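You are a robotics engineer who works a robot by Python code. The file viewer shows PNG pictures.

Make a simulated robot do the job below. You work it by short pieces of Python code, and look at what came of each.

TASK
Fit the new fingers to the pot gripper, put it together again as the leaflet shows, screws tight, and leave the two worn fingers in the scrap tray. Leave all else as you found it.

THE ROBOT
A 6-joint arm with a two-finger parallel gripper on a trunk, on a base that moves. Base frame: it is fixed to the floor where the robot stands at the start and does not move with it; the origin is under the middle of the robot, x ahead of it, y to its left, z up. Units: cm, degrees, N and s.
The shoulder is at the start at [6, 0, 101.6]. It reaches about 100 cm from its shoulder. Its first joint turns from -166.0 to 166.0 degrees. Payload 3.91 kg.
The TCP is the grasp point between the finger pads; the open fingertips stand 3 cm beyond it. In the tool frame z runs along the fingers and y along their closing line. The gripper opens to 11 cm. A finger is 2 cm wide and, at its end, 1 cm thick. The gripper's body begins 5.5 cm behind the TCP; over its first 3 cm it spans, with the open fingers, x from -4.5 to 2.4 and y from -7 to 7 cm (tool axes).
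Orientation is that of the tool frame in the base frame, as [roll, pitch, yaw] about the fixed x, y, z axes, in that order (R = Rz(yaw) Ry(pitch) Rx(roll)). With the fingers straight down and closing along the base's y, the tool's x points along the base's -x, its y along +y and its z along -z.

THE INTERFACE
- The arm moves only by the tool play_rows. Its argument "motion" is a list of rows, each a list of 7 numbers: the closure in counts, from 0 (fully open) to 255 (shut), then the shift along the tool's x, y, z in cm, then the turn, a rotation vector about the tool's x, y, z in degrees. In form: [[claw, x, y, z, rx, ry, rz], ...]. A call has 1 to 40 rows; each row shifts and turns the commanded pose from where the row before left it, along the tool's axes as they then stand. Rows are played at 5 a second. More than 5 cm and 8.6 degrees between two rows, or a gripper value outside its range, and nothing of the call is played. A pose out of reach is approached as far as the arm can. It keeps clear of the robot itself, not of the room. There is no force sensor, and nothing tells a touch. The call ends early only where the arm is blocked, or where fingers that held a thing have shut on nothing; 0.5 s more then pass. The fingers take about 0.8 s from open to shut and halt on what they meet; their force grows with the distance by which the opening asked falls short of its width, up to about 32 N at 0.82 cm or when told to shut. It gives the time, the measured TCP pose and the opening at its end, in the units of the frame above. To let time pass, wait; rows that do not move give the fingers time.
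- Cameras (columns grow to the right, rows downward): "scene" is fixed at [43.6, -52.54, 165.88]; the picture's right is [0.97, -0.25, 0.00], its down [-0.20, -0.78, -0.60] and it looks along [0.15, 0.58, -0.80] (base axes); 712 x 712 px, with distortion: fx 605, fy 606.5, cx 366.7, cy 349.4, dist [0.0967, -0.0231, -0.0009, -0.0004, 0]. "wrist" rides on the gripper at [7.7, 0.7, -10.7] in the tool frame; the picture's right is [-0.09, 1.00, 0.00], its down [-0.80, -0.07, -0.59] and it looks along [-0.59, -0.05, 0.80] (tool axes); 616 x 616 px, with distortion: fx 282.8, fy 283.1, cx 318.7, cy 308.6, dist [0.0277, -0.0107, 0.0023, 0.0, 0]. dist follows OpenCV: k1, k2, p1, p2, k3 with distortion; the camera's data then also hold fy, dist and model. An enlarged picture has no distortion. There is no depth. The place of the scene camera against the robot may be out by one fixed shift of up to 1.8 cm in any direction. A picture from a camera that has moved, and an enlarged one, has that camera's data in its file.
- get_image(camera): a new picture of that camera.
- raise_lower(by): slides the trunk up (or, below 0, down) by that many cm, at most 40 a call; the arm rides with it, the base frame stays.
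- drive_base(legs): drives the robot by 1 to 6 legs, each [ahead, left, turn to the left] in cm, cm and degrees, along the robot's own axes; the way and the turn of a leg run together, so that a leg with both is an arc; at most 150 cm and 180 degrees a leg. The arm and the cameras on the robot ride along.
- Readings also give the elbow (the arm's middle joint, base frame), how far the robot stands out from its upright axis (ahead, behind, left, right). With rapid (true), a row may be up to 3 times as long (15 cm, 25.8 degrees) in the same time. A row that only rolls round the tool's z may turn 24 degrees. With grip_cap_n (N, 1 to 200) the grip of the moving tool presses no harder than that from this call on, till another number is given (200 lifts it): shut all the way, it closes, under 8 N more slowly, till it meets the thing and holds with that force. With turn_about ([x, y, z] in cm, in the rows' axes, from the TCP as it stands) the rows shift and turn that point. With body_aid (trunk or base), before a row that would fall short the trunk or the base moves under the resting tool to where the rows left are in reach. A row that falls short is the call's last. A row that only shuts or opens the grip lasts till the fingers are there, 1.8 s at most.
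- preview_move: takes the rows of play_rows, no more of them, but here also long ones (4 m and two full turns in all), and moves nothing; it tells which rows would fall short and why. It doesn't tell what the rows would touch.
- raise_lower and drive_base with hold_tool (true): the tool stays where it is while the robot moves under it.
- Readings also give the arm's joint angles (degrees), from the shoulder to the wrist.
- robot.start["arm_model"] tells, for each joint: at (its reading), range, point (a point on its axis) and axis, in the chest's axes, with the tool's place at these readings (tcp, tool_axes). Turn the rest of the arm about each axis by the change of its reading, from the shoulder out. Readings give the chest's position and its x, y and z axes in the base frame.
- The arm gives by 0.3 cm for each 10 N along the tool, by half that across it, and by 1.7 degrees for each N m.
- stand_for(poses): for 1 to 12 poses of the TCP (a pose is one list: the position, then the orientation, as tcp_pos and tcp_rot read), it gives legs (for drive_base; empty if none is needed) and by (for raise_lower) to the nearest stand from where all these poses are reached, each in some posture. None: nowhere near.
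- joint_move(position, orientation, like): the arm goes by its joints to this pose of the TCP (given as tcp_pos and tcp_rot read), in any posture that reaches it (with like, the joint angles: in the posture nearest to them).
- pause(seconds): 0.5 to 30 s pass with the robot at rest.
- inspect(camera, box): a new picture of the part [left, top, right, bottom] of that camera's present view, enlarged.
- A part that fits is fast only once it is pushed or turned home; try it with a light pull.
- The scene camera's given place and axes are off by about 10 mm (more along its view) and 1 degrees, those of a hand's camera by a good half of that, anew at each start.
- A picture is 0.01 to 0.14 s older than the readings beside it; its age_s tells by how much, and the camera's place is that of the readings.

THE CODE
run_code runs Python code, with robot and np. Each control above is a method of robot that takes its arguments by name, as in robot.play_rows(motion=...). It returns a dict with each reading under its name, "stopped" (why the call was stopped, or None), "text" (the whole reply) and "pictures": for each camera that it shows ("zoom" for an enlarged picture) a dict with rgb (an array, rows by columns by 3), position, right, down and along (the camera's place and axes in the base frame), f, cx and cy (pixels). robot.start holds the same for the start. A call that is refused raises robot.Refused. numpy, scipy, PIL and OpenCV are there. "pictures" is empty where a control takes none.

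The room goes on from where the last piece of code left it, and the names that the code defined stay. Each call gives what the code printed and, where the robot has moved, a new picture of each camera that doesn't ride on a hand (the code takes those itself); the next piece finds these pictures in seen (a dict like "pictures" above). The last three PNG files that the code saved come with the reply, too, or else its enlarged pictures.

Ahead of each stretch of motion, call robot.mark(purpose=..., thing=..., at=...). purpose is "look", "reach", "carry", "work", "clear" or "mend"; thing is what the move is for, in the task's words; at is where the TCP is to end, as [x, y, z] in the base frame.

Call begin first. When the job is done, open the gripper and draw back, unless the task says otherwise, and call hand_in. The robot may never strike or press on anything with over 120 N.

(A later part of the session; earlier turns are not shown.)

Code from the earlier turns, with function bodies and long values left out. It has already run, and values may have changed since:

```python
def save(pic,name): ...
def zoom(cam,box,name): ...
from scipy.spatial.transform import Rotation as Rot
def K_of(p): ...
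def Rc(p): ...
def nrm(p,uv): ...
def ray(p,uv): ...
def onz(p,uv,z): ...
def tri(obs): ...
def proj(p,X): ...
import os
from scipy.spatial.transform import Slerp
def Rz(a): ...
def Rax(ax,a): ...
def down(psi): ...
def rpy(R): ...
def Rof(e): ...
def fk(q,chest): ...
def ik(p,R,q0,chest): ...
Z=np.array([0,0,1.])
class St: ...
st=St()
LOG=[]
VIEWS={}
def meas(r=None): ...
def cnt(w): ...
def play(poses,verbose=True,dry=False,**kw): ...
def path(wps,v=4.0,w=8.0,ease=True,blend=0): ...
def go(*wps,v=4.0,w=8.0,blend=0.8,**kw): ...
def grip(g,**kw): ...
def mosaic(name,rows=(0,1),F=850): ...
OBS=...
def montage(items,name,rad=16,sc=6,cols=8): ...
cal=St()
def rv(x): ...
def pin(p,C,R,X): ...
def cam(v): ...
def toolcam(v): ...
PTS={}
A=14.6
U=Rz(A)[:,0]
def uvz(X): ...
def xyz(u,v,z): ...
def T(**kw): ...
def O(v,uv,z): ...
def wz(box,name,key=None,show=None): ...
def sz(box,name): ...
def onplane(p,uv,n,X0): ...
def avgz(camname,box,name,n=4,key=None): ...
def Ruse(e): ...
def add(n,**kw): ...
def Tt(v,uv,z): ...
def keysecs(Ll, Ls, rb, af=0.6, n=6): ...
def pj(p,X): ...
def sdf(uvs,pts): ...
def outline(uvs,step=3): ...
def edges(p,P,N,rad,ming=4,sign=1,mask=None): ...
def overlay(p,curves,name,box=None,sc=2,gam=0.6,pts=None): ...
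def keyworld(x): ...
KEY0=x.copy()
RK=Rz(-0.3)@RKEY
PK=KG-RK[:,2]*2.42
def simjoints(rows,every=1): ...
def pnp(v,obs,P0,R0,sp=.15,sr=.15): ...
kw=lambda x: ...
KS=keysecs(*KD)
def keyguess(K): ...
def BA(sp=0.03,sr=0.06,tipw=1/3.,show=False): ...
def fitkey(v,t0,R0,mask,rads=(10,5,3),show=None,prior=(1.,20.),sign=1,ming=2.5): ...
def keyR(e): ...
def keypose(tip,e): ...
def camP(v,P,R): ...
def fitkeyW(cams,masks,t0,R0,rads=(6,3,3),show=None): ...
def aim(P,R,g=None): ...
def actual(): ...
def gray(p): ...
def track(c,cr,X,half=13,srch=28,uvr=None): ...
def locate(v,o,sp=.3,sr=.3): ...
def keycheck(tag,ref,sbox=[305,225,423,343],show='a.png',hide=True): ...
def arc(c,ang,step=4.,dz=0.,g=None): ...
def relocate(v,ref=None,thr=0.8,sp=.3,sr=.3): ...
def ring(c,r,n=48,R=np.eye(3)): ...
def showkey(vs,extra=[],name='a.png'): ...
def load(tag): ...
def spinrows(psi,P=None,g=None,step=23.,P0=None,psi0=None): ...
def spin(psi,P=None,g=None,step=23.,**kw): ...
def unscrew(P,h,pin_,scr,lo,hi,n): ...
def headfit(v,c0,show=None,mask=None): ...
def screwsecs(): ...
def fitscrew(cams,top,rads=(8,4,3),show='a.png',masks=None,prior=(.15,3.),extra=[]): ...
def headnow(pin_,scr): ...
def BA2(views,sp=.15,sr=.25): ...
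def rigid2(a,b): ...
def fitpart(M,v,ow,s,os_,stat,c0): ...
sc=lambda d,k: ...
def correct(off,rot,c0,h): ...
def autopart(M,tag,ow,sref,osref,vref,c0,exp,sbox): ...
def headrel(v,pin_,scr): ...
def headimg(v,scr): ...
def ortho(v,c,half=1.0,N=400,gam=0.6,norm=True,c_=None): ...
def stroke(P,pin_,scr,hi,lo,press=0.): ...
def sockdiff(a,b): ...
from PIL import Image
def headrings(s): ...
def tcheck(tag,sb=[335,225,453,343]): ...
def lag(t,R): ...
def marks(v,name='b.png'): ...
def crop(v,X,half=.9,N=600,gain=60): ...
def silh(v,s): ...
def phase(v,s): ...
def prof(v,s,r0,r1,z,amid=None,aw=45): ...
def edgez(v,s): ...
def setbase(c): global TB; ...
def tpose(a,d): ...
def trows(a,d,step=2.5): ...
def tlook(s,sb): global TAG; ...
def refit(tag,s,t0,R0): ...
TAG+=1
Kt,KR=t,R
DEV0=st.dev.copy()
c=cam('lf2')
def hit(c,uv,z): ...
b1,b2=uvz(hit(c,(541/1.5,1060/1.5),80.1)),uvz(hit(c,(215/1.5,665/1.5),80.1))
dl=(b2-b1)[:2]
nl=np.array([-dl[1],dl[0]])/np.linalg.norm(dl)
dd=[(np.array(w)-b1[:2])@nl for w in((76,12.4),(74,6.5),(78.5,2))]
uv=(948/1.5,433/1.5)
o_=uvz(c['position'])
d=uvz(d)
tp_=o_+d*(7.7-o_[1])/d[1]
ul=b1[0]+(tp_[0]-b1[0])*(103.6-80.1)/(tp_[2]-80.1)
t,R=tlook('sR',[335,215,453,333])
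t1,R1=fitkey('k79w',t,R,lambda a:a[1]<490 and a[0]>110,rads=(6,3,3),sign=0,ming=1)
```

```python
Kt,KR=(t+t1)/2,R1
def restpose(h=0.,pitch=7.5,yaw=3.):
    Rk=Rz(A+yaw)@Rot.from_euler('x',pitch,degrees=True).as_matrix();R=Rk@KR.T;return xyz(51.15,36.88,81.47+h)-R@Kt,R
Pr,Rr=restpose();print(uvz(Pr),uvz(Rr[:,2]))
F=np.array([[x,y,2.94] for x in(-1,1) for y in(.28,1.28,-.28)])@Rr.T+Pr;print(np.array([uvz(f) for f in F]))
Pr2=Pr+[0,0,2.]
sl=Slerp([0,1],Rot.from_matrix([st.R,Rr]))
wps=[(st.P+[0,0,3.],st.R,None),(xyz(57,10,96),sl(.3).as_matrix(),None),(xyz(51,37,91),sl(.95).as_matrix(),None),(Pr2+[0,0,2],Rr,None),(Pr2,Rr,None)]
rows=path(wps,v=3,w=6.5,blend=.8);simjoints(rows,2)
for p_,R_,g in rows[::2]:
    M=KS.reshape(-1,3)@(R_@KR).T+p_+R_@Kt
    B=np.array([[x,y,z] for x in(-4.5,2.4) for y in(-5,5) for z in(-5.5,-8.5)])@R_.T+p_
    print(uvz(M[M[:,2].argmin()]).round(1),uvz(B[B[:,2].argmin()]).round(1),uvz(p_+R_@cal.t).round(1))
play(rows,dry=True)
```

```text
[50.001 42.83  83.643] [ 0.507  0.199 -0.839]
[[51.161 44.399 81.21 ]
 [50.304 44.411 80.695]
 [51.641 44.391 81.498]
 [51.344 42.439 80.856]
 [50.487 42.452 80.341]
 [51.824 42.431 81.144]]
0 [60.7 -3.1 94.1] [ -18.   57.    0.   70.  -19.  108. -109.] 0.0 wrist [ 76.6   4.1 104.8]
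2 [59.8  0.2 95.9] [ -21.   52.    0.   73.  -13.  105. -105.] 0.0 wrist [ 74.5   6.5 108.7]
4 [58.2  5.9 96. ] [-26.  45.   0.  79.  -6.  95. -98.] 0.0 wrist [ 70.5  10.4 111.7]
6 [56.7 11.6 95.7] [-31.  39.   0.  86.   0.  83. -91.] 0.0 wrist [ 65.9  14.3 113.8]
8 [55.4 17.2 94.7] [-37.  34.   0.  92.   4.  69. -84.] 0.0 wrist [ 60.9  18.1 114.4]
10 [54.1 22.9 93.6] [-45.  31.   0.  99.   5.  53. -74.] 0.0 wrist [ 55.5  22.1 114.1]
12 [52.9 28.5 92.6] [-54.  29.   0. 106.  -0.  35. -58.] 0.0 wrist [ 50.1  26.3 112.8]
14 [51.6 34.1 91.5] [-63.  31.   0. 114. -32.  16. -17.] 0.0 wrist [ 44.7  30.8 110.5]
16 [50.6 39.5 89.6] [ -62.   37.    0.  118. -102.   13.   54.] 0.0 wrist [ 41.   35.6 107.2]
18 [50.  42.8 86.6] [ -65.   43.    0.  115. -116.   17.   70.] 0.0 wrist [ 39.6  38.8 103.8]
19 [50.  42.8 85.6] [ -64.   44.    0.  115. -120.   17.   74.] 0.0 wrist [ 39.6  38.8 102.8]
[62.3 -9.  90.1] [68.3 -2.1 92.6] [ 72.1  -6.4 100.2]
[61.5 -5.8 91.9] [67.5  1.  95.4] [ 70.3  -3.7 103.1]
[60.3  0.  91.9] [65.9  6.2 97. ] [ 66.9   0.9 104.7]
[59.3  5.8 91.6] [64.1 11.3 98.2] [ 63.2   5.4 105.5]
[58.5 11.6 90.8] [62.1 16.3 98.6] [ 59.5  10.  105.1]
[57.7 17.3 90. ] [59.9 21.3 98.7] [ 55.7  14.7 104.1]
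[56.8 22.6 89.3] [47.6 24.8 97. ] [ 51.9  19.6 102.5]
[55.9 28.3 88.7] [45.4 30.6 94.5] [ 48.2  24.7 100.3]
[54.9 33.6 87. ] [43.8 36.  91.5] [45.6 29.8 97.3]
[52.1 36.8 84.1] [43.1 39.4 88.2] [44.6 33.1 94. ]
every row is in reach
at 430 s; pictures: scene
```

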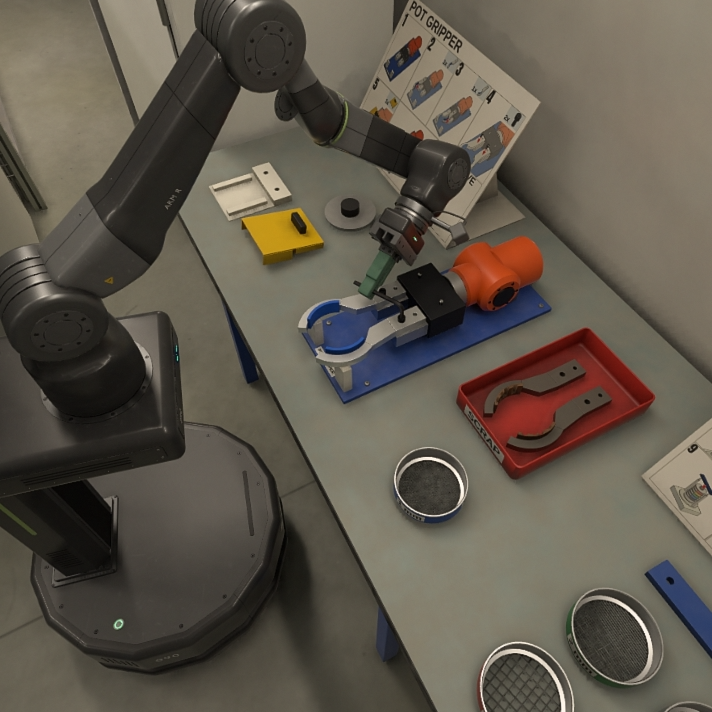

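```python
def restpose(h=0.,pitch=7.,yaw=3.):
    Rk=Rz(A+yaw)@Rot.from_euler('x',pitch,degrees=True).as_matrix();R=Rk@KR.T;return xyz(51.15,36.75,81.5+h)-R@Kt,R
Pr,Rr=restpose();Pr2=Pr+[0,0,1.8]
q0_=np.array(st.r['joint angles']);ch_=np.array(st.r['chest position'])
Pa_=st.P+[0,0,3.];qa,_=ik(Pa_,st.R,q0_,ch_)
Pb_=Pr2+[0,0,2.5];qb,e_=ik(Pb_,Rr,np.array([-65,43,0,115,-116,17,70.]),ch_);print(qa,qb,e_)
wps=[(Pa_,st.R,None)]
for s_ in np.linspace(0,1,11)[1:-1]:
    o=fk(qa+(qb-qa)*s_,ch_);wps.append((o[0]+[0,0,3.5*np.sin(np.pi*s_)],o[1],None))
wps+=[(Pb_,Rr,None),(Pr2,Rr,None)]
rows=path(wps,v=2.6,w=6.,blend=.8);simjoints(rows,2)
for p_,R_,g in rows[::2]:
    M=KS.reshape(-1,3)@(R_@KR).T+p_+R_@Kt
    B=np.array([[x,y,z] for x in(-4.5,2.4) for y in(-5,5) for z in(-5.5,-8.5)])@R_.T+p_
    print(uvz(M[M[:,2].argmin()]).round(1),uvz(B[B[:,2].argmin()]).round(1),uvz(p_+R_@cal.t).round(1))
play(rows,dry=True)
```

```text
[ -18.253   55.811    0.      70.13   -18.902  109.756 -109.606] [ -65.776   40.701    0.     115.444 -107.801   16.757   62.977] 4.164376992302217e-14
0 [60.7 -3.1 93.9] [ -18.   58.    0.   70.  -19.  108. -109.] 0.0 wrist [ 76.6   4.1 104.6]
2 [61.2 -2.8 96. ] [ -20.   55.    0.   71.  -21.  107. -105.] 0.0 wrist [ 76.2   5.6 107.1]
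4 [62.2 -2.2 96.2] [-22.  54.   0.  74. -26. 103. -96.] 0.0 wrist [ 75.4   8.4 107.8]
6 [63.4 -1.3 96.6] [-25.  52.   0.  76. -31.  98. -87.] 0.0 wrist [ 74.3  11.4 108.5]
8 [64.8 -0.1 97. ] [-28.  51.   0.  79. -36.  93. -77.] 0.0 wrist [ 73.1  14.3 108.9]
10 [66.3  1.7 97.3] [-31.  49.   0.  81. -41.  88. -67.] 0.0 wrist [ 71.6  17.3 109.6]
12 [67.8  3.9 97.7] [-34.  48.   0.  84. -47.  82. -57.] 0.0 wrist [ 69.8  20.2 109.9]
14 [69.1  6.8 97.9] [-37.  47.   0.  87. -52.  76. -46.] 0.0 wrist [ 67.7  23.2 110.1]
16 [70.1 10.6 97.9] [-40.  45.   0.  90. -57.  69. -35.] 0.0 wrist [ 65.2  26.1 110.3]
18 [70.6 14.9 97.6] [-44.  44.   0.  93. -63.  62. -23.] 0.0 wrist [ 62.4  28.9 110.1]
20 [70.2 19.9 96.9] [-47.  43.   0.  97. -69.  55. -10.] 0.0 wrist [ 59.2  31.5 109.7]
22 [68.9 24.7 95.9] [-51.  42.   0. 100. -74.  48.   1.] 0.0 wrist [ 56.1  33.6 109.3]
24 [66.7 29.1 94.7] [-54.  42.   0. 103. -79.  42.  12.] 0.0 wrist [ 53.   35.2 108.7]
26 [64.  33.2 93.3] [-57.  41.   0. 106. -86.  36.  24.] 0.0 wrist [ 49.9  36.5 107.8]
28 [60.5 36.6 91.8] [-60.  41.   0. 109. -90.  30.  33.] 0.0 wrist [ 46.9  37.5 107.2]
30 [56.6 39.5 90.3] [-62.  41.   0. 112. -96.  25.  45.] 0.0 wrist [ 44.   38.2 106.4]
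32 [52.2 41.6 88.7] [ -65.   41.    0.  114. -102.   19.   55.] 0.0 wrist [ 41.   38.6 105.6]
34 [50.  42.7 86.3] [ -65.   43.    0.  115. -116.   17.   70.] 0.0 wrist [ 39.6  38.8 103.5]
35 [50.  42.7 85.4] [ -64.   44.    0.  115. -119.   17.   73.] 0.0 wrist [ 39.6  38.8 102.6]
[62.3 -9.  89.9] [68.3 -2.1 92.5] [ 72.1  -6.4 100. ]
[63.2 -9.  92.6] [65.8  4.4 94.5] [ 72.2  -5.4 103.1]
[64.7 -8.7 94.1] [66.8  4.9 94.2] [ 72.2  -3.2 105. ]
[61.4 -0.3 94. ] [68.1  5.7 94.4] [ 72.   -0.7 106.8]
[63.2  0.5 94. ] [69.5  6.8 94.7] [ 71.5   2.1 108.3]
[65.3  2.  94.1] [71.   8.7 95.5] [ 70.6   4.9 109.5]
[67.1  3.9 94.3] [72.4 11.2 96.4] [ 69.5   7.9 110.3]
[69.1  6.8 94.4] [73.4 14.4 97.5] [ 68.2  10.9 110.6]
[70.8 10.7 94.4] [64.1 16.8 96.8] [ 66.6  13.8 110.3]
[71.4 15.5 94.3] [64.3 20.8 96. ] [ 64.8  16.8 109.4]
[71.4 20.9 93.9] [63.7 25.4 95.1] [ 62.7  19.8 107.9]
[70.2 26.2 93.2] [62.1 29.9 94.4] [ 60.7  22.5 106.2]
[68.  31.1 92.3] [59.7 34.1 93.7] [ 58.4  25.  104.2]
[65.2 35.6 91.2] [56.7 37.9 92.9] [ 55.8  27.3 102.1]
[61.5 39.2 90. ] [53.  40.9 92.3] [ 53.   29.3 100.2]
[57.4 42.4 88.7] [49.5 36.6 91.4] [49.9 31.1 98.2]
[53.8 35.6 86.6] [45.3 38.4 90.2] [46.4 32.4 96.3]
[52.1 36.7 83.8] [43.1 39.4 87.9] [44.6 33.  93.7]
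every row is in reach
at 430 s; pictures: scene
```

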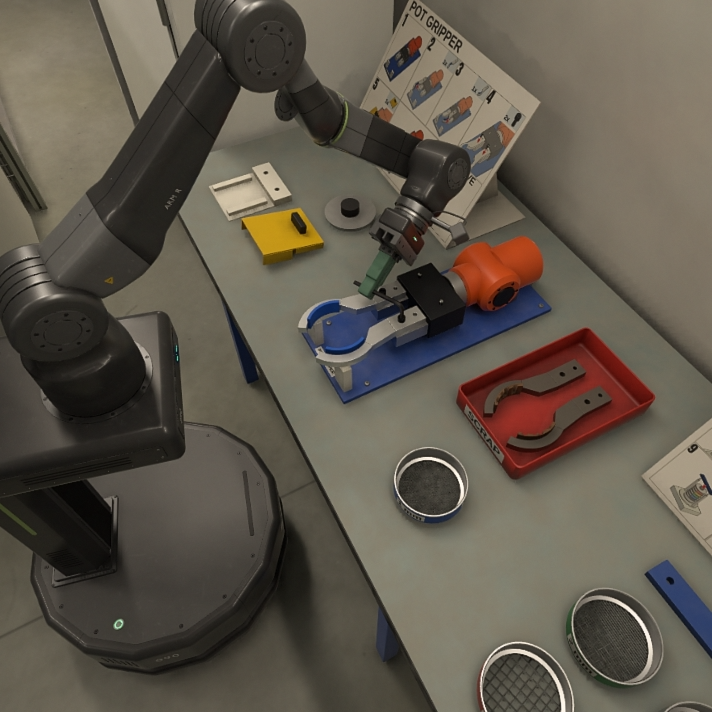

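```python
sl=Slerp([0,1],Rot.from_matrix([st.R,Rr]))
wps=[(Pa_,st.R,None)]
for s_ in np.linspace(0,1,11)[1:-1]:
    wps.append((Pa_+(Pb_-Pa_)*s_+[0,0,2.5*np.sin(np.pi*s_)],rv(U*12*np.sin(np.pi*s_**1.6))@sl(s_).as_matrix(),None))
wps+=[(Pb_,Rr,None),(Pr2,Rr,None)]
rows=path(wps,v=2.4,w=6.,blend=.8);simjoints(rows,2)
for p_,R_,g in rows[::2]:
    M=KS.reshape(-1,3)@(R_@KR).T+p_+R_@Kt
    B=np.array([[x,y,z] for x in(-4.5,2.4) for y in(-5,5) for z in(-5.5,-8.5)])@R_.T+p_
    print(uvz(M[M[:,2].argmin()]).round(1),uvz(B[B[:,2].argmin()]).round(1),uvz(p_+R_@cal.t).round(1))
play(rows,dry=True)
```

```text
0 [60.7 -3.1 93.8] [ -18.   58.    0.   70.  -19.  108. -109.] 0.0 wrist [ 76.6   4.1 104.5]
2 [60.2 -1.1 95.9] [ -20.   54.    0.   72.  -15.  107. -107.] 0.0 wrist [ 75.5   5.5 107.8]
4 [59.2  3.4 95.8] [ -23.   49.    0.   76.   -8.  100. -103.] 0.0 wrist [ 72.8   8.4 110.3]
6 [58.1  7.9 95.7] [-26.  44.   0.  80.  -2.  92. -99.] 0.0 wrist [ 69.7  10.9 112.3]
8 [57.1 12.4 95.4] [-30.  39.   0.  85.   5.  83. -96.] 0.0 wrist [ 66.3  13.1 113.7]
10 [56.  16.8 94.8] [-33.  35.   0.  89.  10.  72. -93.] 0.0 wrist [ 62.6  15.3 114.2]
12 [55.  21.3 94.1] [-38.  32.   0.  94.  15.  60. -90.] 0.0 wrist [ 58.7  17.7 114. ]
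14 [54.  25.7 93.2] [-43.  30.   0.  99.  19.  47. -85.] 0.0 wrist [ 54.8  20.6 113. ]
16 [53. 30. 92.] [-51.  30.   0. 104.  18.  33. -76.] 0.0 wrist [ 50.8  24.2 111.6]
18 [52.  34.3 90.7] [-60.  32.   0. 108.   4.  18. -54.] 0.0 wrist [ 46.9  28.6 109.7]
20 [51.  38.6 89.3] [ -58.   36.    0.  118. -102.    5.   51.] 0.0 wrist [ 43.1  33.6 107.6]
22 [50.1 42.3 87.4] [ -65.   41.    0.  116. -112.   17.   66.] 0.0 wrist [ 39.7  38.4 104.6]
24 [50.  42.7 85.4] [ -64.   44.    0.  115. -119.   17.   73.] 0.0 wrist [ 39.6  38.8 102.6]
[62.3 -9.  89.8] [68.3 -2.1 92.4] [72.1 -6.4 99.9]
[61.8 -7.2 91.8] [67.9 -0.2 95. ] [ 71.1  -4.8 102.6]
[61.1 -2.5 91.6] [67.   4.  96.1] [ 68.8  -1.3 103.7]
[60.5  2.  91.2] [65.8  8.  97.1] [ 66.3   2.  104.4]
[59.8  6.8 90.7] [64.5 11.9 97.8] [ 63.7   5.2 104.5]
[59.1 11.5 90.1] [63.  15.6 98.2] [ 60.9   8.5 104. ]
[58.4 16.2 89.3] [61.3 19.3 98.3] [ 58.   11.9 103.1]
[57.6 20.6 88.5] [49.7 21.1 97.8] [ 55.2  15.5 101.7]
[56.9 24.9 87.6] [47.9 25.6 95.9] [ 52.3  19.5 100.2]
[56.1 29.  86.8] [46.1 30.2 93.8] [49.6 23.8 98.6]
[55.2 33.  86.1] [44.5 34.9 91.7] [47.  28.4 97. ]
[52.2 36.3 85. ] [43.2 38.9 89.1] [44.7 32.6 94.9]
[52.1 36.7 83. ] [43.1 39.4 87.1] [44.6 33.  92.9]
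would fall short: row 21, 22, 23 (row 21: the arm can't take that pose from this posture; short by 1.8 cm and 3.0 degrees; another posture of the arm reaches the last pose; with body_aid the robot looks for a place from which the rows are in reach)
at 430 s; pictures: scene
```

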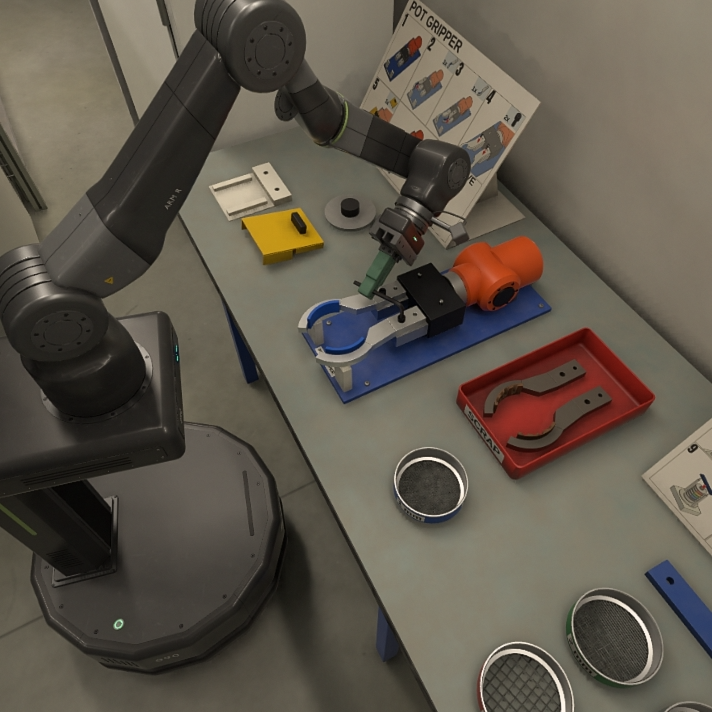

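```python
wps=[(Pa_,st.R,None)]
for s_ in np.linspace(0,1,11)[1:-1]:
    wps.append((Pa_+(Pb_-Pa_)*s_+[0,0,2.5*np.sin(np.pi*s_)],rv(-U*13*np.sin(np.pi*s_**1.6))@sl(s_).as_matrix(),None))
wps+=[(Pb_,Rr,None),(Pr2,Rr,None)]
rows=path(wps,v=2.4,w=6.,blend=.8);simjoints(rows,2)
for p_,R_,g in rows[::2]:
    M=KS.reshape(-1,3)@(R_@KR).T+p_+R_@Kt
    B=np.array([[x,y,z] for x in(-4.5,2.4) for y in(-5,5) for z in(-5.5,-8.5)])@R_.T+p_
    print(uvz(M[M[:,2].argmin()]).round(1),uvz(B[B[:,2].argmin()]).round(1),uvz(p_+R_@cal.t).round(1))
rows=[(st.P+[0,0,h],st.R,255) for h in(.12,.4)]+rows
play(rows,dry=True)
```

```text
0 [60.7 -3.1 93.8] [ -18.   58.    0.   70.  -19.  108. -109.] 0.0 wrist [ 76.6   4.1 104.5]
2 [60.2 -1.1 95.9] [ -20.   54.    0.   72.  -16.  107. -107.] 0.0 wrist [ 75.5   5.7 107.7]
4 [59.2  3.4 95.8] [ -24.   49.    0.   76.  -10.  100. -100.] 0.0 wrist [ 72.8   9.3 110. ]
6 [58.1  7.9 95.7] [-29.  44.   0.  81.  -6.  93. -93.] 0.0 wrist [ 69.7  13.2 111.8]
8 [57.1 12.4 95.4] [-34.  41.   0.  85.  -4.  85. -85.] 0.0 wrist [ 66.2  17.3 113. ]
10 [56.  16.9 94.8] [-40.  38.   0.  89.  -4.  76. -76.] 0.0 wrist [ 62.5  21.6 113.7]
12 [55.  21.3 94.1] [-47.  35.   0.  93.  -5.  67. -67.] 0.0 wrist [ 58.7  25.7 113.8]
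14 [54.  25.7 93.1] [-54.  34.   0.  97.  -8.  57. -57.] 0.0 wrist [ 54.7  29.4 113.3]
16 [52.9 30.1 92. ] [-60.  34.   0. 101. -13.  46. -45.] 0.0 wrist [ 50.7  32.5 112.2]
18 [51.9 34.4 90.7] [-66.  35.   0. 106. -23.  34. -29.] 0.0 wrist [ 46.8  35.  110.5]
20 [50.9 38.7 89.3] [-69.  37.   0. 112. -50.  20.   5.] 0.0 wrist [ 43.   37.  108.1]
22 [50.1 42.3 87.4] [ -65.   41.    0.  116. -112.   17.   66.] 0.0 wrist [ 39.7  38.4 104.6]
24 [50.  42.7 85.4] [ -64.   44.    0.  115. -119.   17.   73.] 0.0 wrist [ 39.6  38.8 102.6]
[62.3 -9.  89.8] [68.3 -2.1 92.4] [72.1 -6.4 99.9]
[61.8 -7.2 91.9] [67.9 -0.2 95. ] [ 71.1  -4.7 102.7]
[61.1 -2.7 91.9] [64.3 10.4 95.9] [ 68.8  -0.8 104. ]
[60.4  1.8 92. ] [63.5 14.7 96.6] [ 66.3   3.3 105.1]
[59.7  6.2 92. ] [62.4 19.  97.1] [ 63.6   7.5 105.9]
[59.  10.7 91.9] [61.1 23.4 97.4] [ 60.8  11.8 106.2]
[58.3 15.1 91.6] [59.8 27.7 97.5] [ 58.   16.1 106. ]
[53.4 28.1 90.6] [58.2 32.  97.5] [ 55.1  20.1 105.2]
[52.8 32.6 89.5] [46.7 34.3 96.4] [ 52.3  23.7 103.7]
[52.1 37.1 88.5] [45.2 38.3 94.5] [ 49.5  27.  101.5]
[55.2 32.9 87.1] [44.5 35.5 92.3] [46.9 30.1 98.6]
[52.2 36.3 85. ] [43.2 38.9 89.1] [44.7 32.6 94.9]
[52.1 36.7 83. ] [43.1 39.4 87.1] [44.6 33.  92.9]
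every row is in reach
at 430 s; pictures: scene
```

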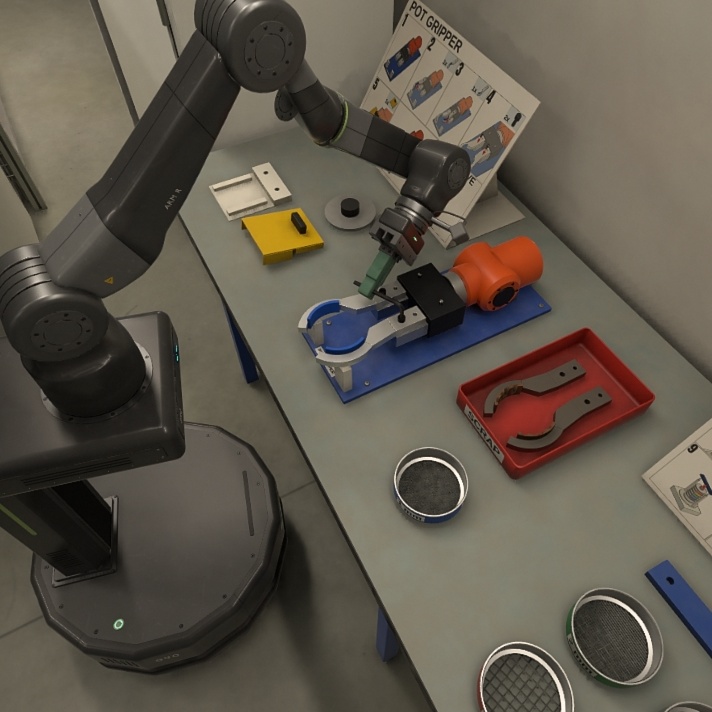

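```python
def calm(rows,mx=11.):
    q=np.array(st.r['joint angles']);ch=np.array(st.r['chest position']);out=[];P,R,g=st.P,st.R,st.g
    for p_,R_,g_ in rows:
        qn,_=ik(p_,R_,q,ch);n=max(1,int(np.ceil(np.abs(qn-q).max()/mx)));s=Slerp([0,1],Rot.from_matrix([R,R_]))
        out+=[(P+(p_-P)*k/n,s(k/n).as_matrix(),g+(g_-g)*k/n) for k in range(1,n+1)];P,R,g,q=p_,R_,g_,qn
    return out
rows=calm(rows);print(len(rows))
robot.mark(purpose='carry',thing='hex key',at=[float(a) for a in Pr])
play(rows,grip_cap_n=20)
st.dev=np.array([0,.15,-.2,0,0,0.])
m=mosaic('m80');cal.dev['m80']=st.dev.copy();os.remove('m80.png');marks('m80')
avgz('wrist',[215,90,425,300],'k80',3,key='m80');avgz('scene',[180,135,298,253],'s80',3);showkey(['k80','s80'])
```

```text
33
t 437.1 cmd [37.617 53.943 85.42 ] err [-0.217  0.267 -0.28 ] rot [-0.163 -0.117 -0.346] w 0.52 q [-65.0, 44.5, 0.0, 114.5, -116.9, 17.8, 72.0] chest 101.58  
hb1 [416. 249.]; hb2 [572. 245.]; hb3 [777. 836.]; hb4 [664. 797.]; hp1 [1258.  209.]; rib1 [1181.  340.]; rib2 [698. 421.]; leafc [298. 697.]; leafd [ 84. 414.];
at 437 s; pictures: scene, b.png, a.png
```

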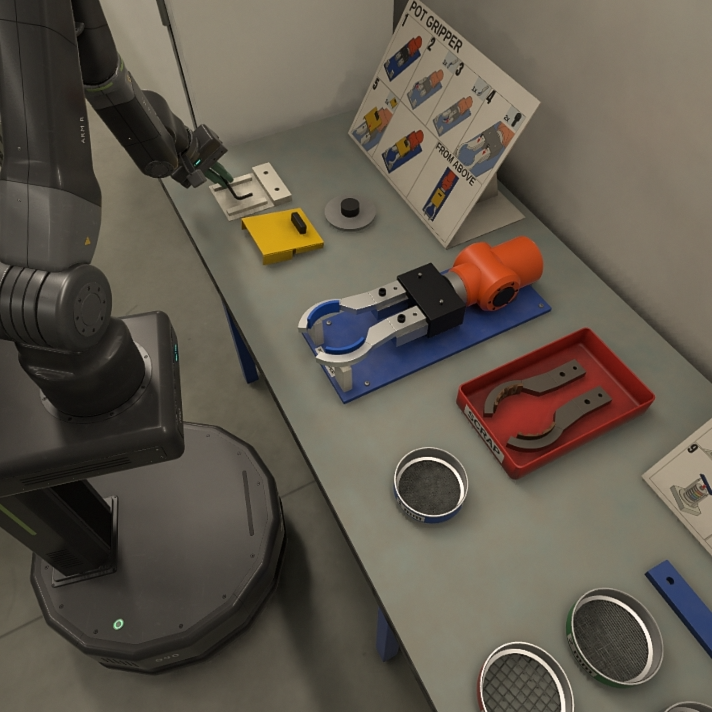

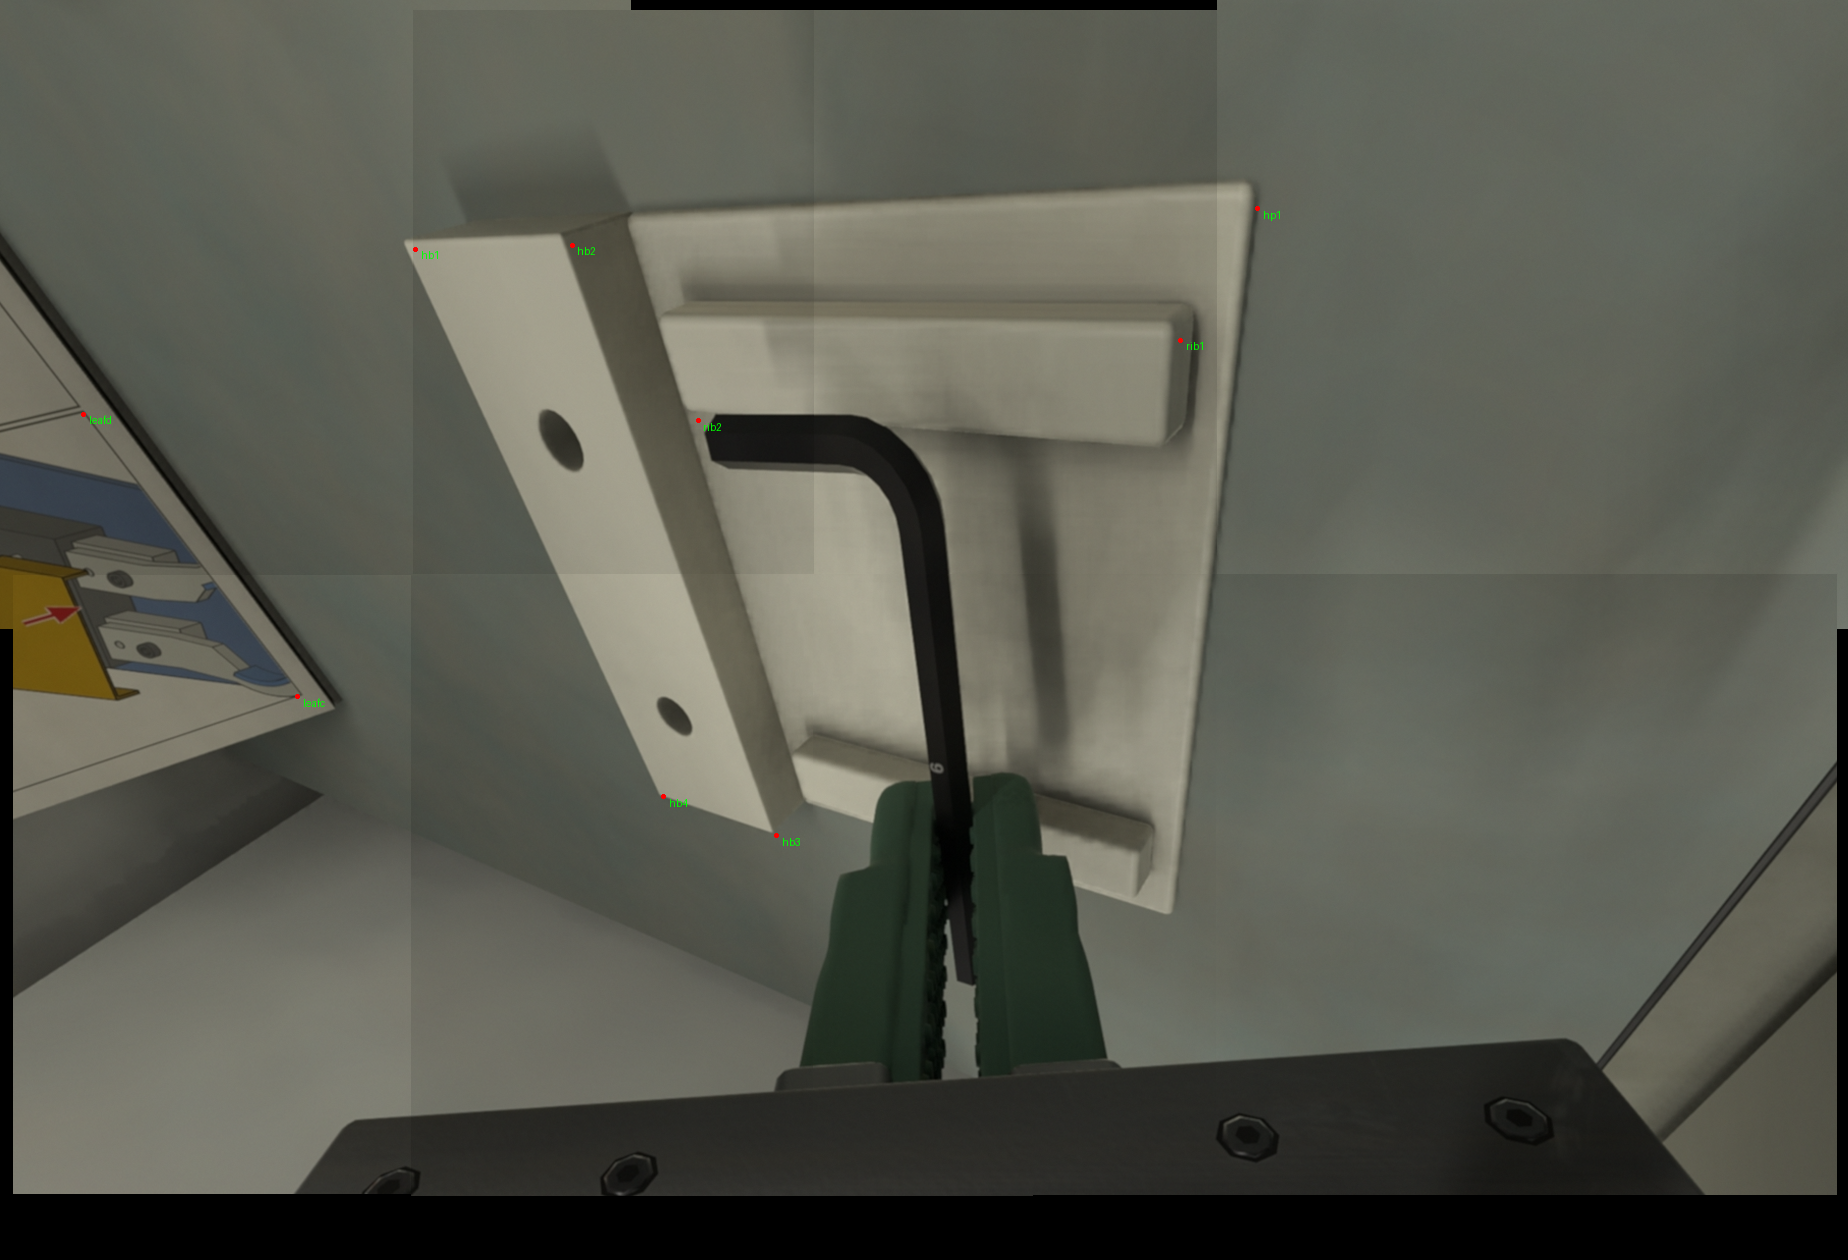

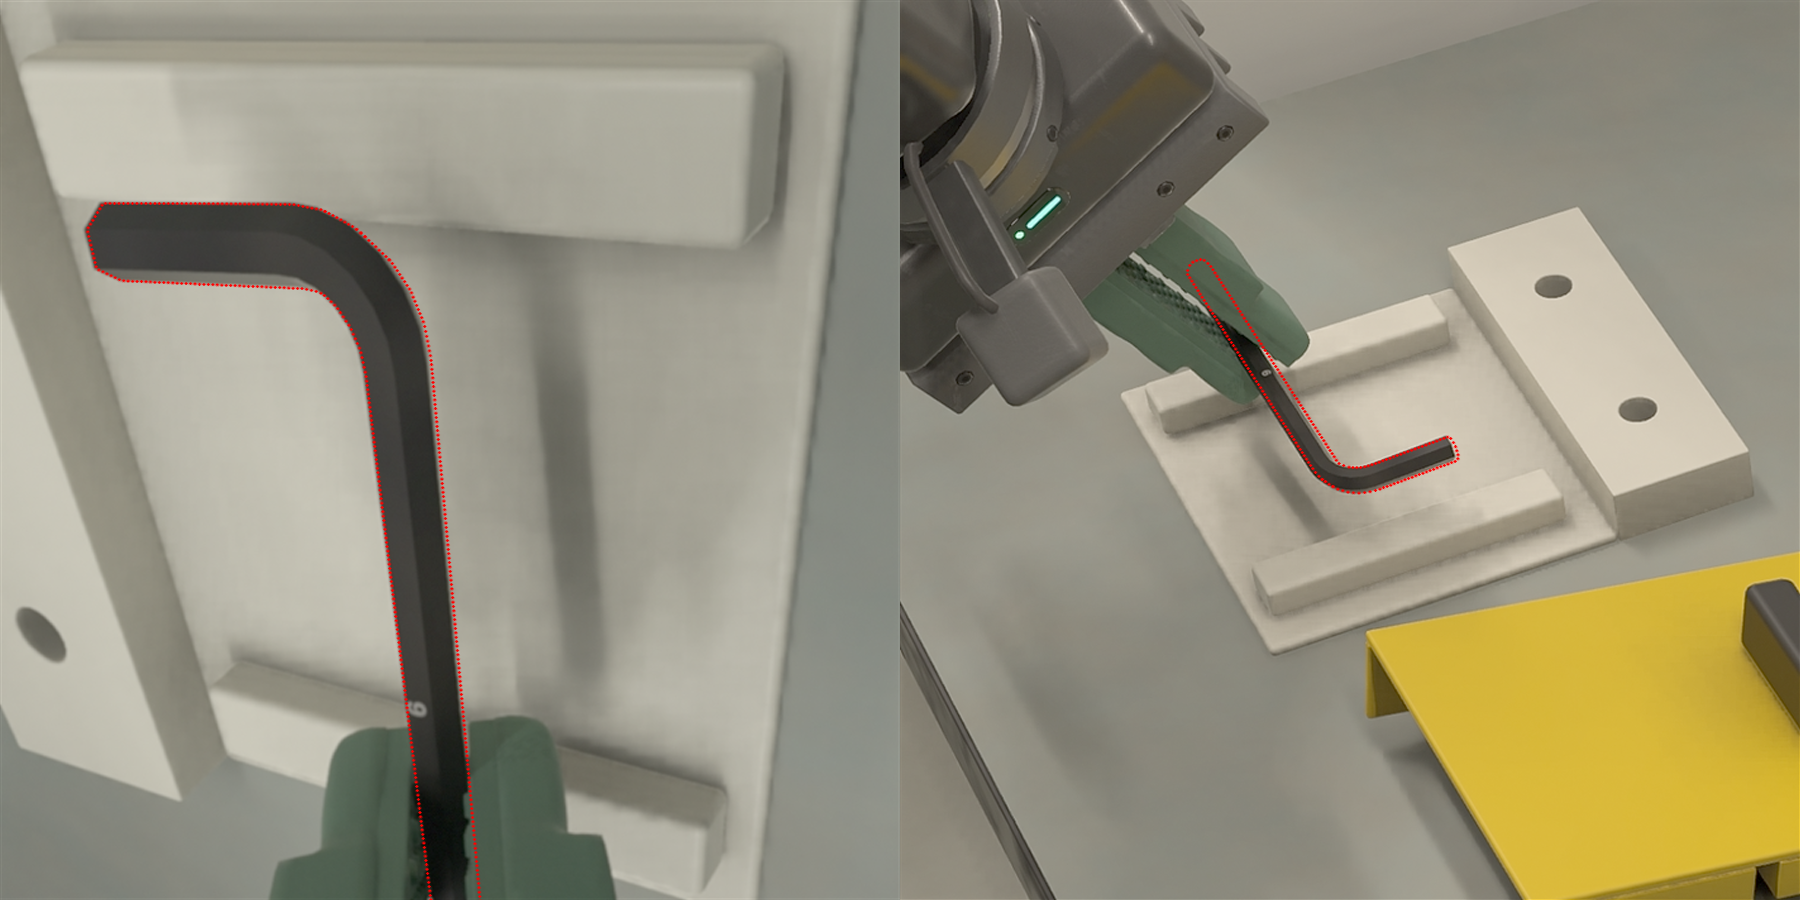

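```python
for n in('hole1','hole2'): OBS.setdefault(n,{})
locate('m80',{'hb1':(404,241),'hb2':(561,234),'hb3':(777,835),'hb4':(661,796),'hole1':(674,716),'hole2':(561,440),'rib1':(1171,321),'rib2':(687,409),'leafc':(301,695),'leafd':(82,411)})
t1,R1=fitkey('k80',Kt,KR,lambda a:a[1]<490,rads=(6,3,3),sign=0,ming=1);print(t1)
Pa,Ra=actual();tw,Rw=fitkeyW([cam('k80'),cam('s80')],[lambda a:a[1]<490,lambda a:a[1]>320],Pa+Ra@t1,Ra@R1,rads=(6,3,3),show='a.png');print('bend',uvz(tw),'L',uvz(Rw[:,1]),'wrist only',uvz(Pa+Ra@t1))
c=cam('m80');print([uvz(hit(c,q,81.15)).round(2) for q in[(1171,321),(1163,444),(665,318),(687,409),(793,752),(806,800),(1139,855),(1135,895)]],uvz(hit(c,(1250,183),80.35)),uvz(hit(c,(1171,912),80.35)))
F=np.array([[x,y,2.94] for x in(-1,1) for y in(.28,1.28)])@Ra.T+Pa;print(np.array([uvz(f) for f in F]))
```

```text
dropped [('hb3', np.float64(4.9))]
locate m80 9 pts rms 2.0 dev [-0.128  0.314 -0.264  0.208 -0.115 -0.306]
k80 rms 0.28 341 grip pt [ 0.    -0.022  1.771] lever 6.337 L [-0.998 -0.007  0.065] S [ 0.039 -0.861  0.506] tip [ 6.449 -2.774  3.001]
[6.323 0.02  1.358]
rms 0.35 tip [54.393 37.249 83.002] S [0.999 0.048 0.012] e 92.81
bend [51.153 37.095 82.964] L [-0.049  0.991  0.122] wrist only [51.182 37.109 82.925]
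[array([48.54, 36.2 , 81.15]), array([48.54, 37.52, 81.15]), array([56.77, 36.25, 81.15]), array([56.9 , 37.53, 81.15]), array([56.89, 44.56, 81.15]), array([56.95, 45.99, 81.15]), array([48.52, 44.7 , 81.15]), array([48.55, 45.8 , 81.15])] [48.017 35.117 80.35 ] [48.028 46.851 80.35 ]
[[51.132 44.603 82.718]
 [50.276 44.617 82.2  ]
 [51.305 42.64  82.376]
 [50.45  42.654 81.858]]
at 437 s; pictures: a.png
```

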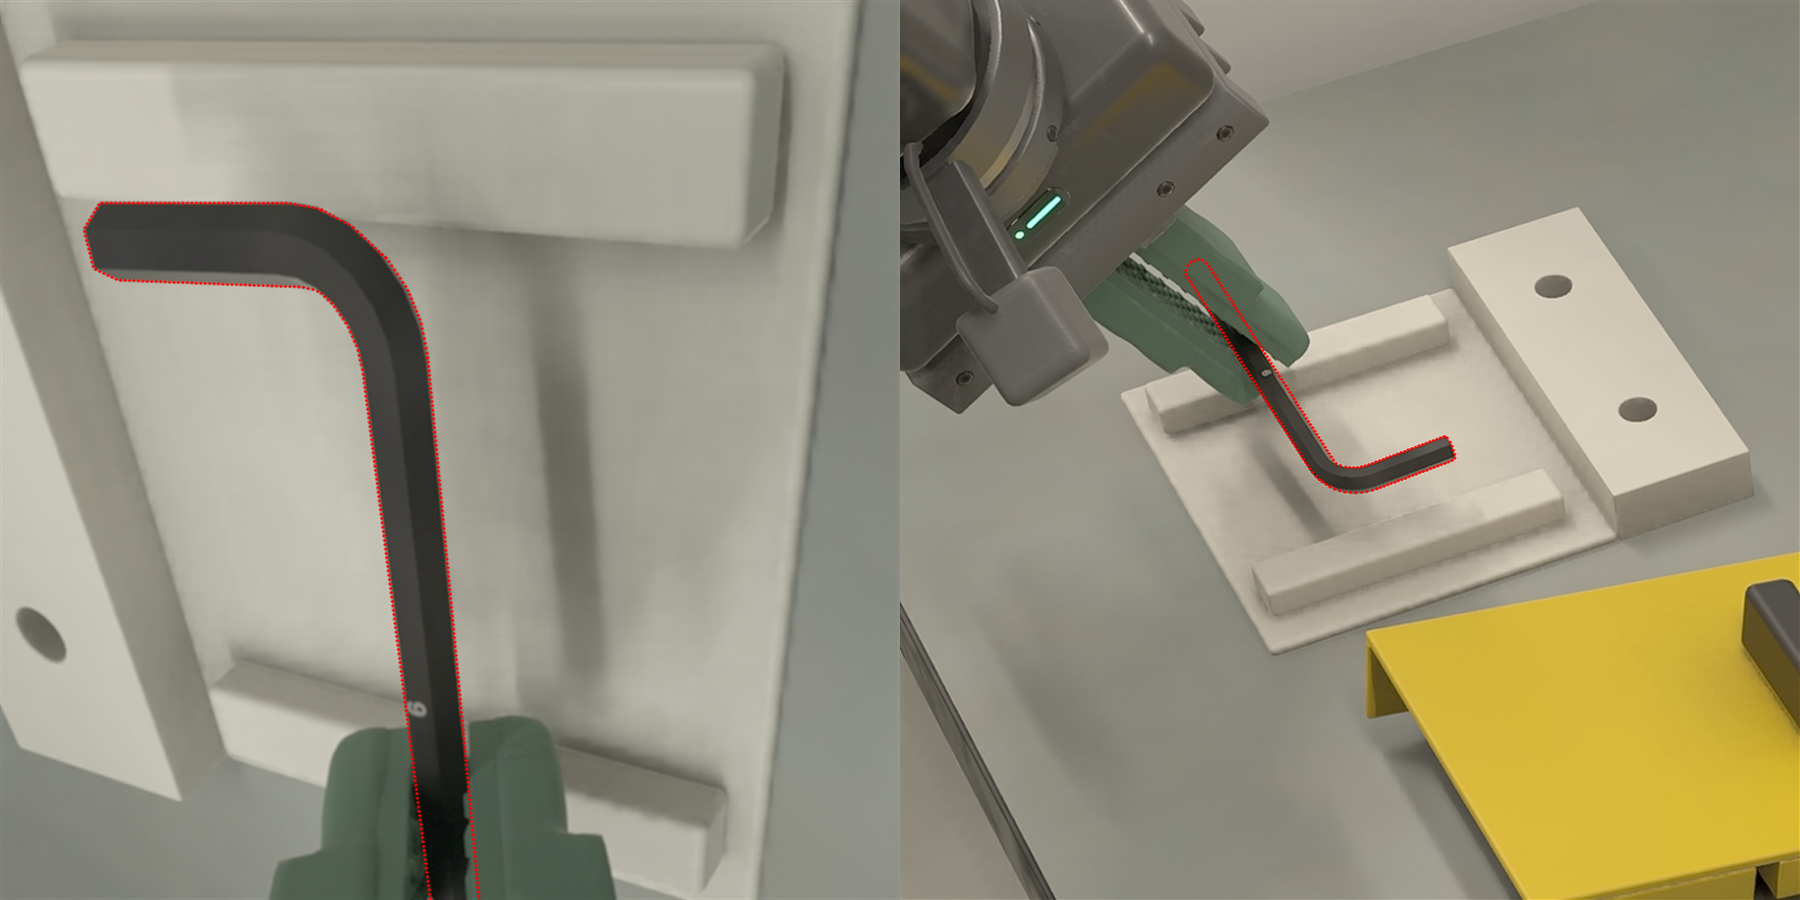

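```python
p=st.P+xyz(-.05,-.3,-1.46)
robot.mark(purpose='carry',thing='hex key',at=[float(a) for a in p])
go((p+[0,0,.9],None,None),(p,None,None),v=.45,blend=.5)
robot.mark(purpose='clear',thing='hex key',at=[float(a) for a in p-st.R[:,1]*.35])
y_=st.R[:,1].copy()
play([(p,st.R,cnt(1.3)),(p-y_*.2,st.R,cnt(1.3)),(p-y_*.35,st.R,cnt(1.3)),(p-y_*.35,st.R,cnt(1.3))])
avgz('wrist',[215,90,425,300],'k81',2,key='m80');avgz('scene',[180,135,298,253],'s81',2)
M=keyworld(KEY0)+[0,0,.05]
Image.fromarray(np.hstack([overlay(c,[(outline(pj(c,M))[0],(255,0,0))],None,sc=900.5/c['rgb'].shape[0]) for c in map(cam,['k81','s81'])])).save('a.png')
```

```text
t 438.6 cmd [37.645 53.64  83.96 ] err [-0.105  0.4   -0.23 ] rot [-0.102  0.009 -0.229] w 0.52 q [-63.7, 46.4, 0.0, 114.5, -123.8, 18.3, 77.9] chest 101.58  
t 440.0 cmd [37.936 53.713 84.141] err [-0.316  0.367 -0.241] rot [-0.196 -0.024 -0.229] w 1.33 q [-63.7, 46.2, 0.0, 114.2, -122.5, 18.0, 76.5] chest 101.58
at 440 s; pictures: scene, a.png
```

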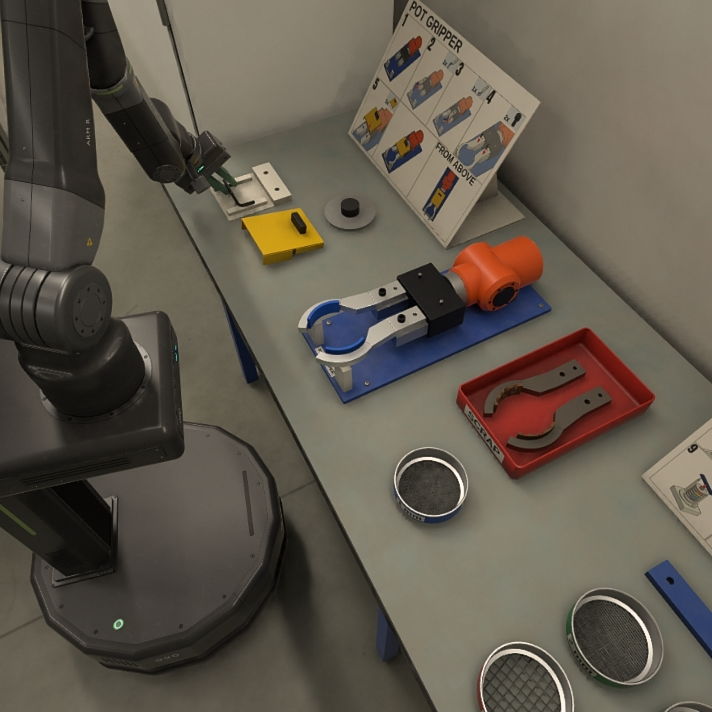

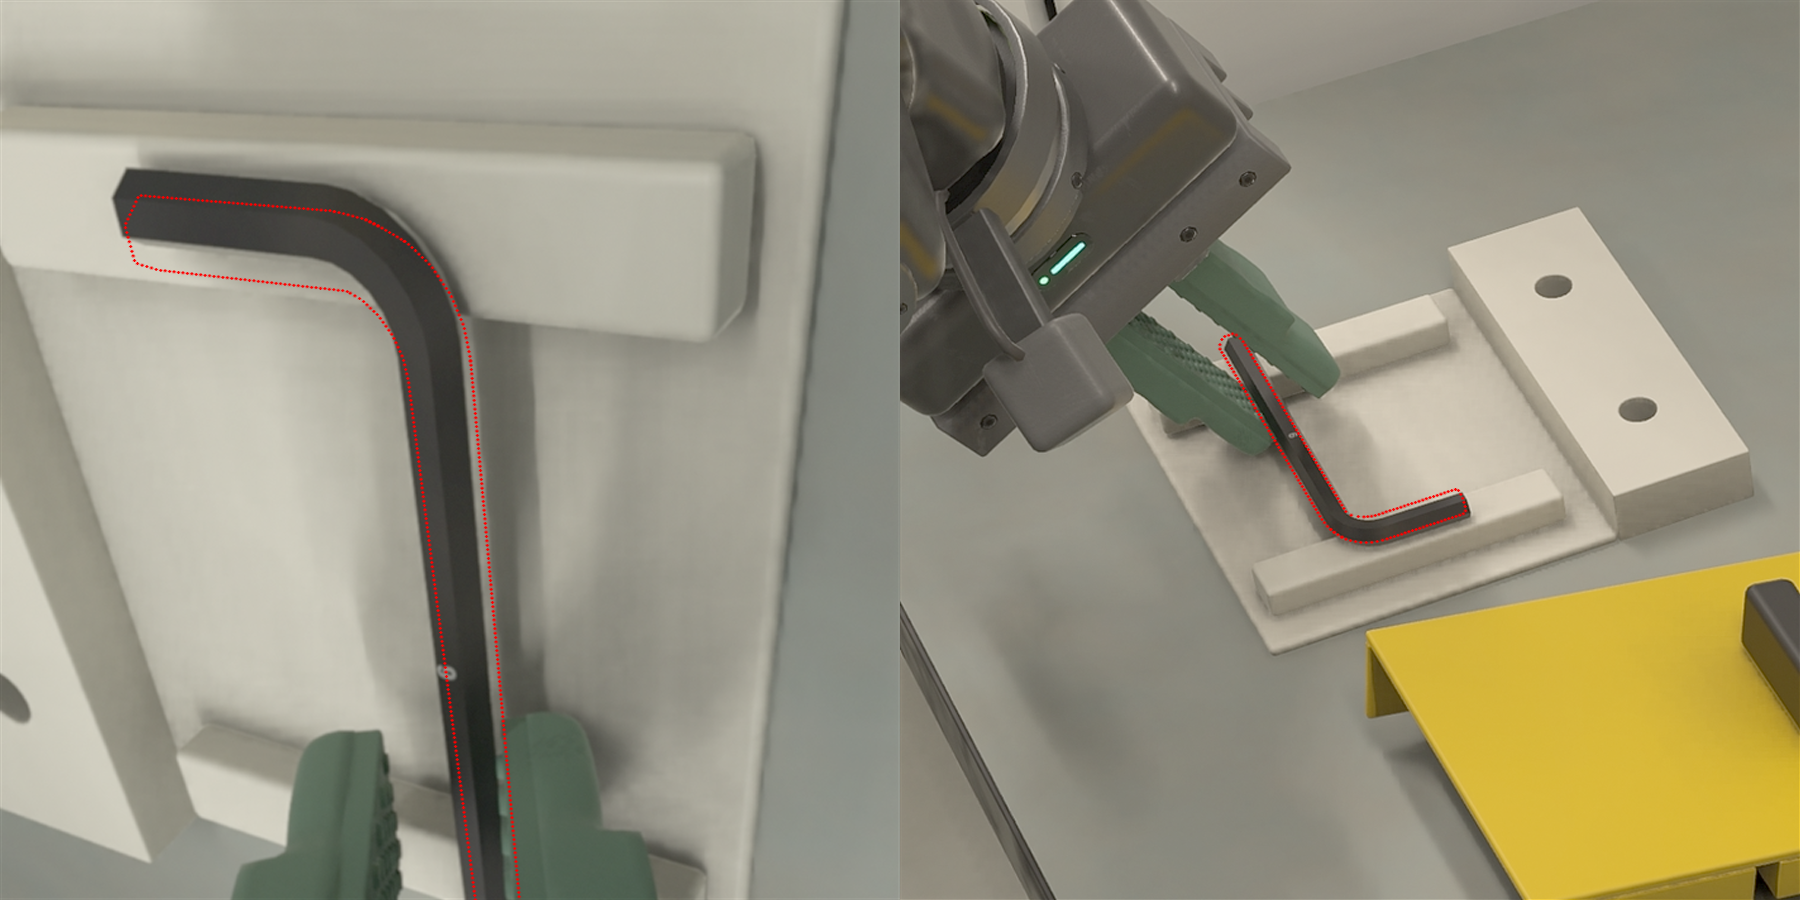

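```python
for k in('m3','m4','m5','m6'):
    print(k,uvz(VIEWS[k]['P']),uvz(VIEWS[k]['R'][:,2]),cal.dev.get(k),VIEWS[k]['rgb'].shape,[n for n in OBS if k in OBS[n]])
Image.fromarray(VIEWS['m4']['rgb']).save('a.png');Image.fromarray(VIEWS['m5']['rgb']).save('b.png');Image.fromarray(VIEWS['m6']['rgb']).save('c.png')
for i,l in enumerate(LOG[:10]): print(i,uvz(l['P']).round(2),(l['mp']-l['P']).round(2),l['g'],l['w'],l['q'])
print({n:uvz(PTS[n]).round(2) for n in PTS if n.startswith('cov') or n.startswith('cp') or n.startswith('h')})
```

```text
m3 [69.359 -5.873 99.5  ] [ 0.  0. -1.] [ 0.007 -0.027  0.018 -0.022 -0.019 -0.008] (1260, 1848, 3) ['boltFR', 'boltBR', 'lab1', 'lab2', 'covFR', 'covFL', 'covBR', 'covBL', 'oRelb', 'oRj', 'oLelb', 'oLj', 'Asmall', 'Abig', 'Ac1', 'Ac2', 'Atip']
m4 [69.8 -6.  94.5] [ 0.  0. -1.] [-0.012  0.021 -0.005 -0.002  0.044 -0.062] (1260, 1848, 3) ['boltFR', 'boltBR', 'lab1', 'lab2', 'oRelb', 'oRj', 'oLelb', 'oLj']
m5 [59.5  25.   86.05] [-0.162  0.    -0.987] None (1260, 1848, 3) []
m6 [59.5  25.   85.05] [-0.162  0.    -0.987] [ 0.036  0.037 -0.009  0.001 -0.01  -0.032] (1260, 1848, 3) ['covFL2']
0 [ 58.1 -11.  103. ] [-0.08  0.04 -0.05] 46.36363636363635 8.97 [-0.6, 25.4, 0.0, 88.4, 0.0, 66.3, -44.4]
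1 [69.36 -5.87 99.5 ] [-0.2   0.01  0.02] 139.0909090909091 5.17 [-8.8, 38.2, 0.0, 74.3, -0.1, 67.4, -95.1]
2 [69.8 -6.  93. ] [-0.02  0.02 -0.03] 173.86363636363637 3.47 [-8.7, 43.7, 0.0, 76.8, -0.2, 59.6, -95.7]
3 [69.8 -6.  93. ] [-0.19 -0.1   0.03] 255 1.34 [-8.6, 43.6, 0.0, 76.8, -0.1, 59.6, -95.8]
4 [69.8 -6.  94.5] [-0.03  0.03 -0.03] 255.0 1.34 [-8.7, 42.5, 0.0, 76.2, -0.2, 61.4, -95.6]
5 [59.5  25.   86.05] [-0.17 -0.01 -0.02] 255.0 1.34 [-44.0, 45.9, 0.0, 87.4, 5.6, 54.9, -64.0]
6 [59.5  25.   85.05] [-0.35  0.1   0.12] 255.0 1.34 [-44.0, 47.0, 0.0, 87.4, 5.6, 53.9, -64.1]
7 [59.5  25.   85.05] [-0.12  0.09 -0.02] 180.81818181818178 3.23 [-44.0, 47.1, 0.0, 87.3, 5.6, 53.9, -64.1]
8 [55.5 37.  92. ] [-0.14 -0.1   0.1 ] 180.81818181818178 3.22 [-62.4, 37.6, 0.0, 92.4, -8.1, 44.9, -36.5]
9 [48.  42.4 86.7] [-0.07 -0.04  0.07] 213.27272727272728 1.98 [-76.7, 42.7, 0.0, 111.8, -69.7, 27.9, 35.7]
{'covFR': array([ 60.24, -11.49,  89.92]), 'covFL': array([60.29, -0.47, 90.06]), 'covBR': array([ 72.79, -11.52,  89.95]), 'covBL': array([72.68, -0.55, 90.18]), 'hole2': array([60.  , 38.07, 81.56]), 'hole1': array([59.99, 44.05, 81.56]), 'hb1': array([62.  , 35.1 , 81.51]), 'hb2': array([58.03, 35.1 , 81.54]), 'hb3': array([58.01, 47.02, 81.58]), 'hb4': array([61.96, 46.99, 81.58]), 'hp1': array([48.09, 35.17, 80.15]), 'covBL2': array([62.  , 30.78, 81.37]), 'covFL2': array([49.64, 30.81, 83.58]), 'cpR': array([69.86, -9.36, 89.35]), 'cpL': array([69.83, -2.58, 89.35])}
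at 440 s; pictures: a.png, b.png, c.png
```

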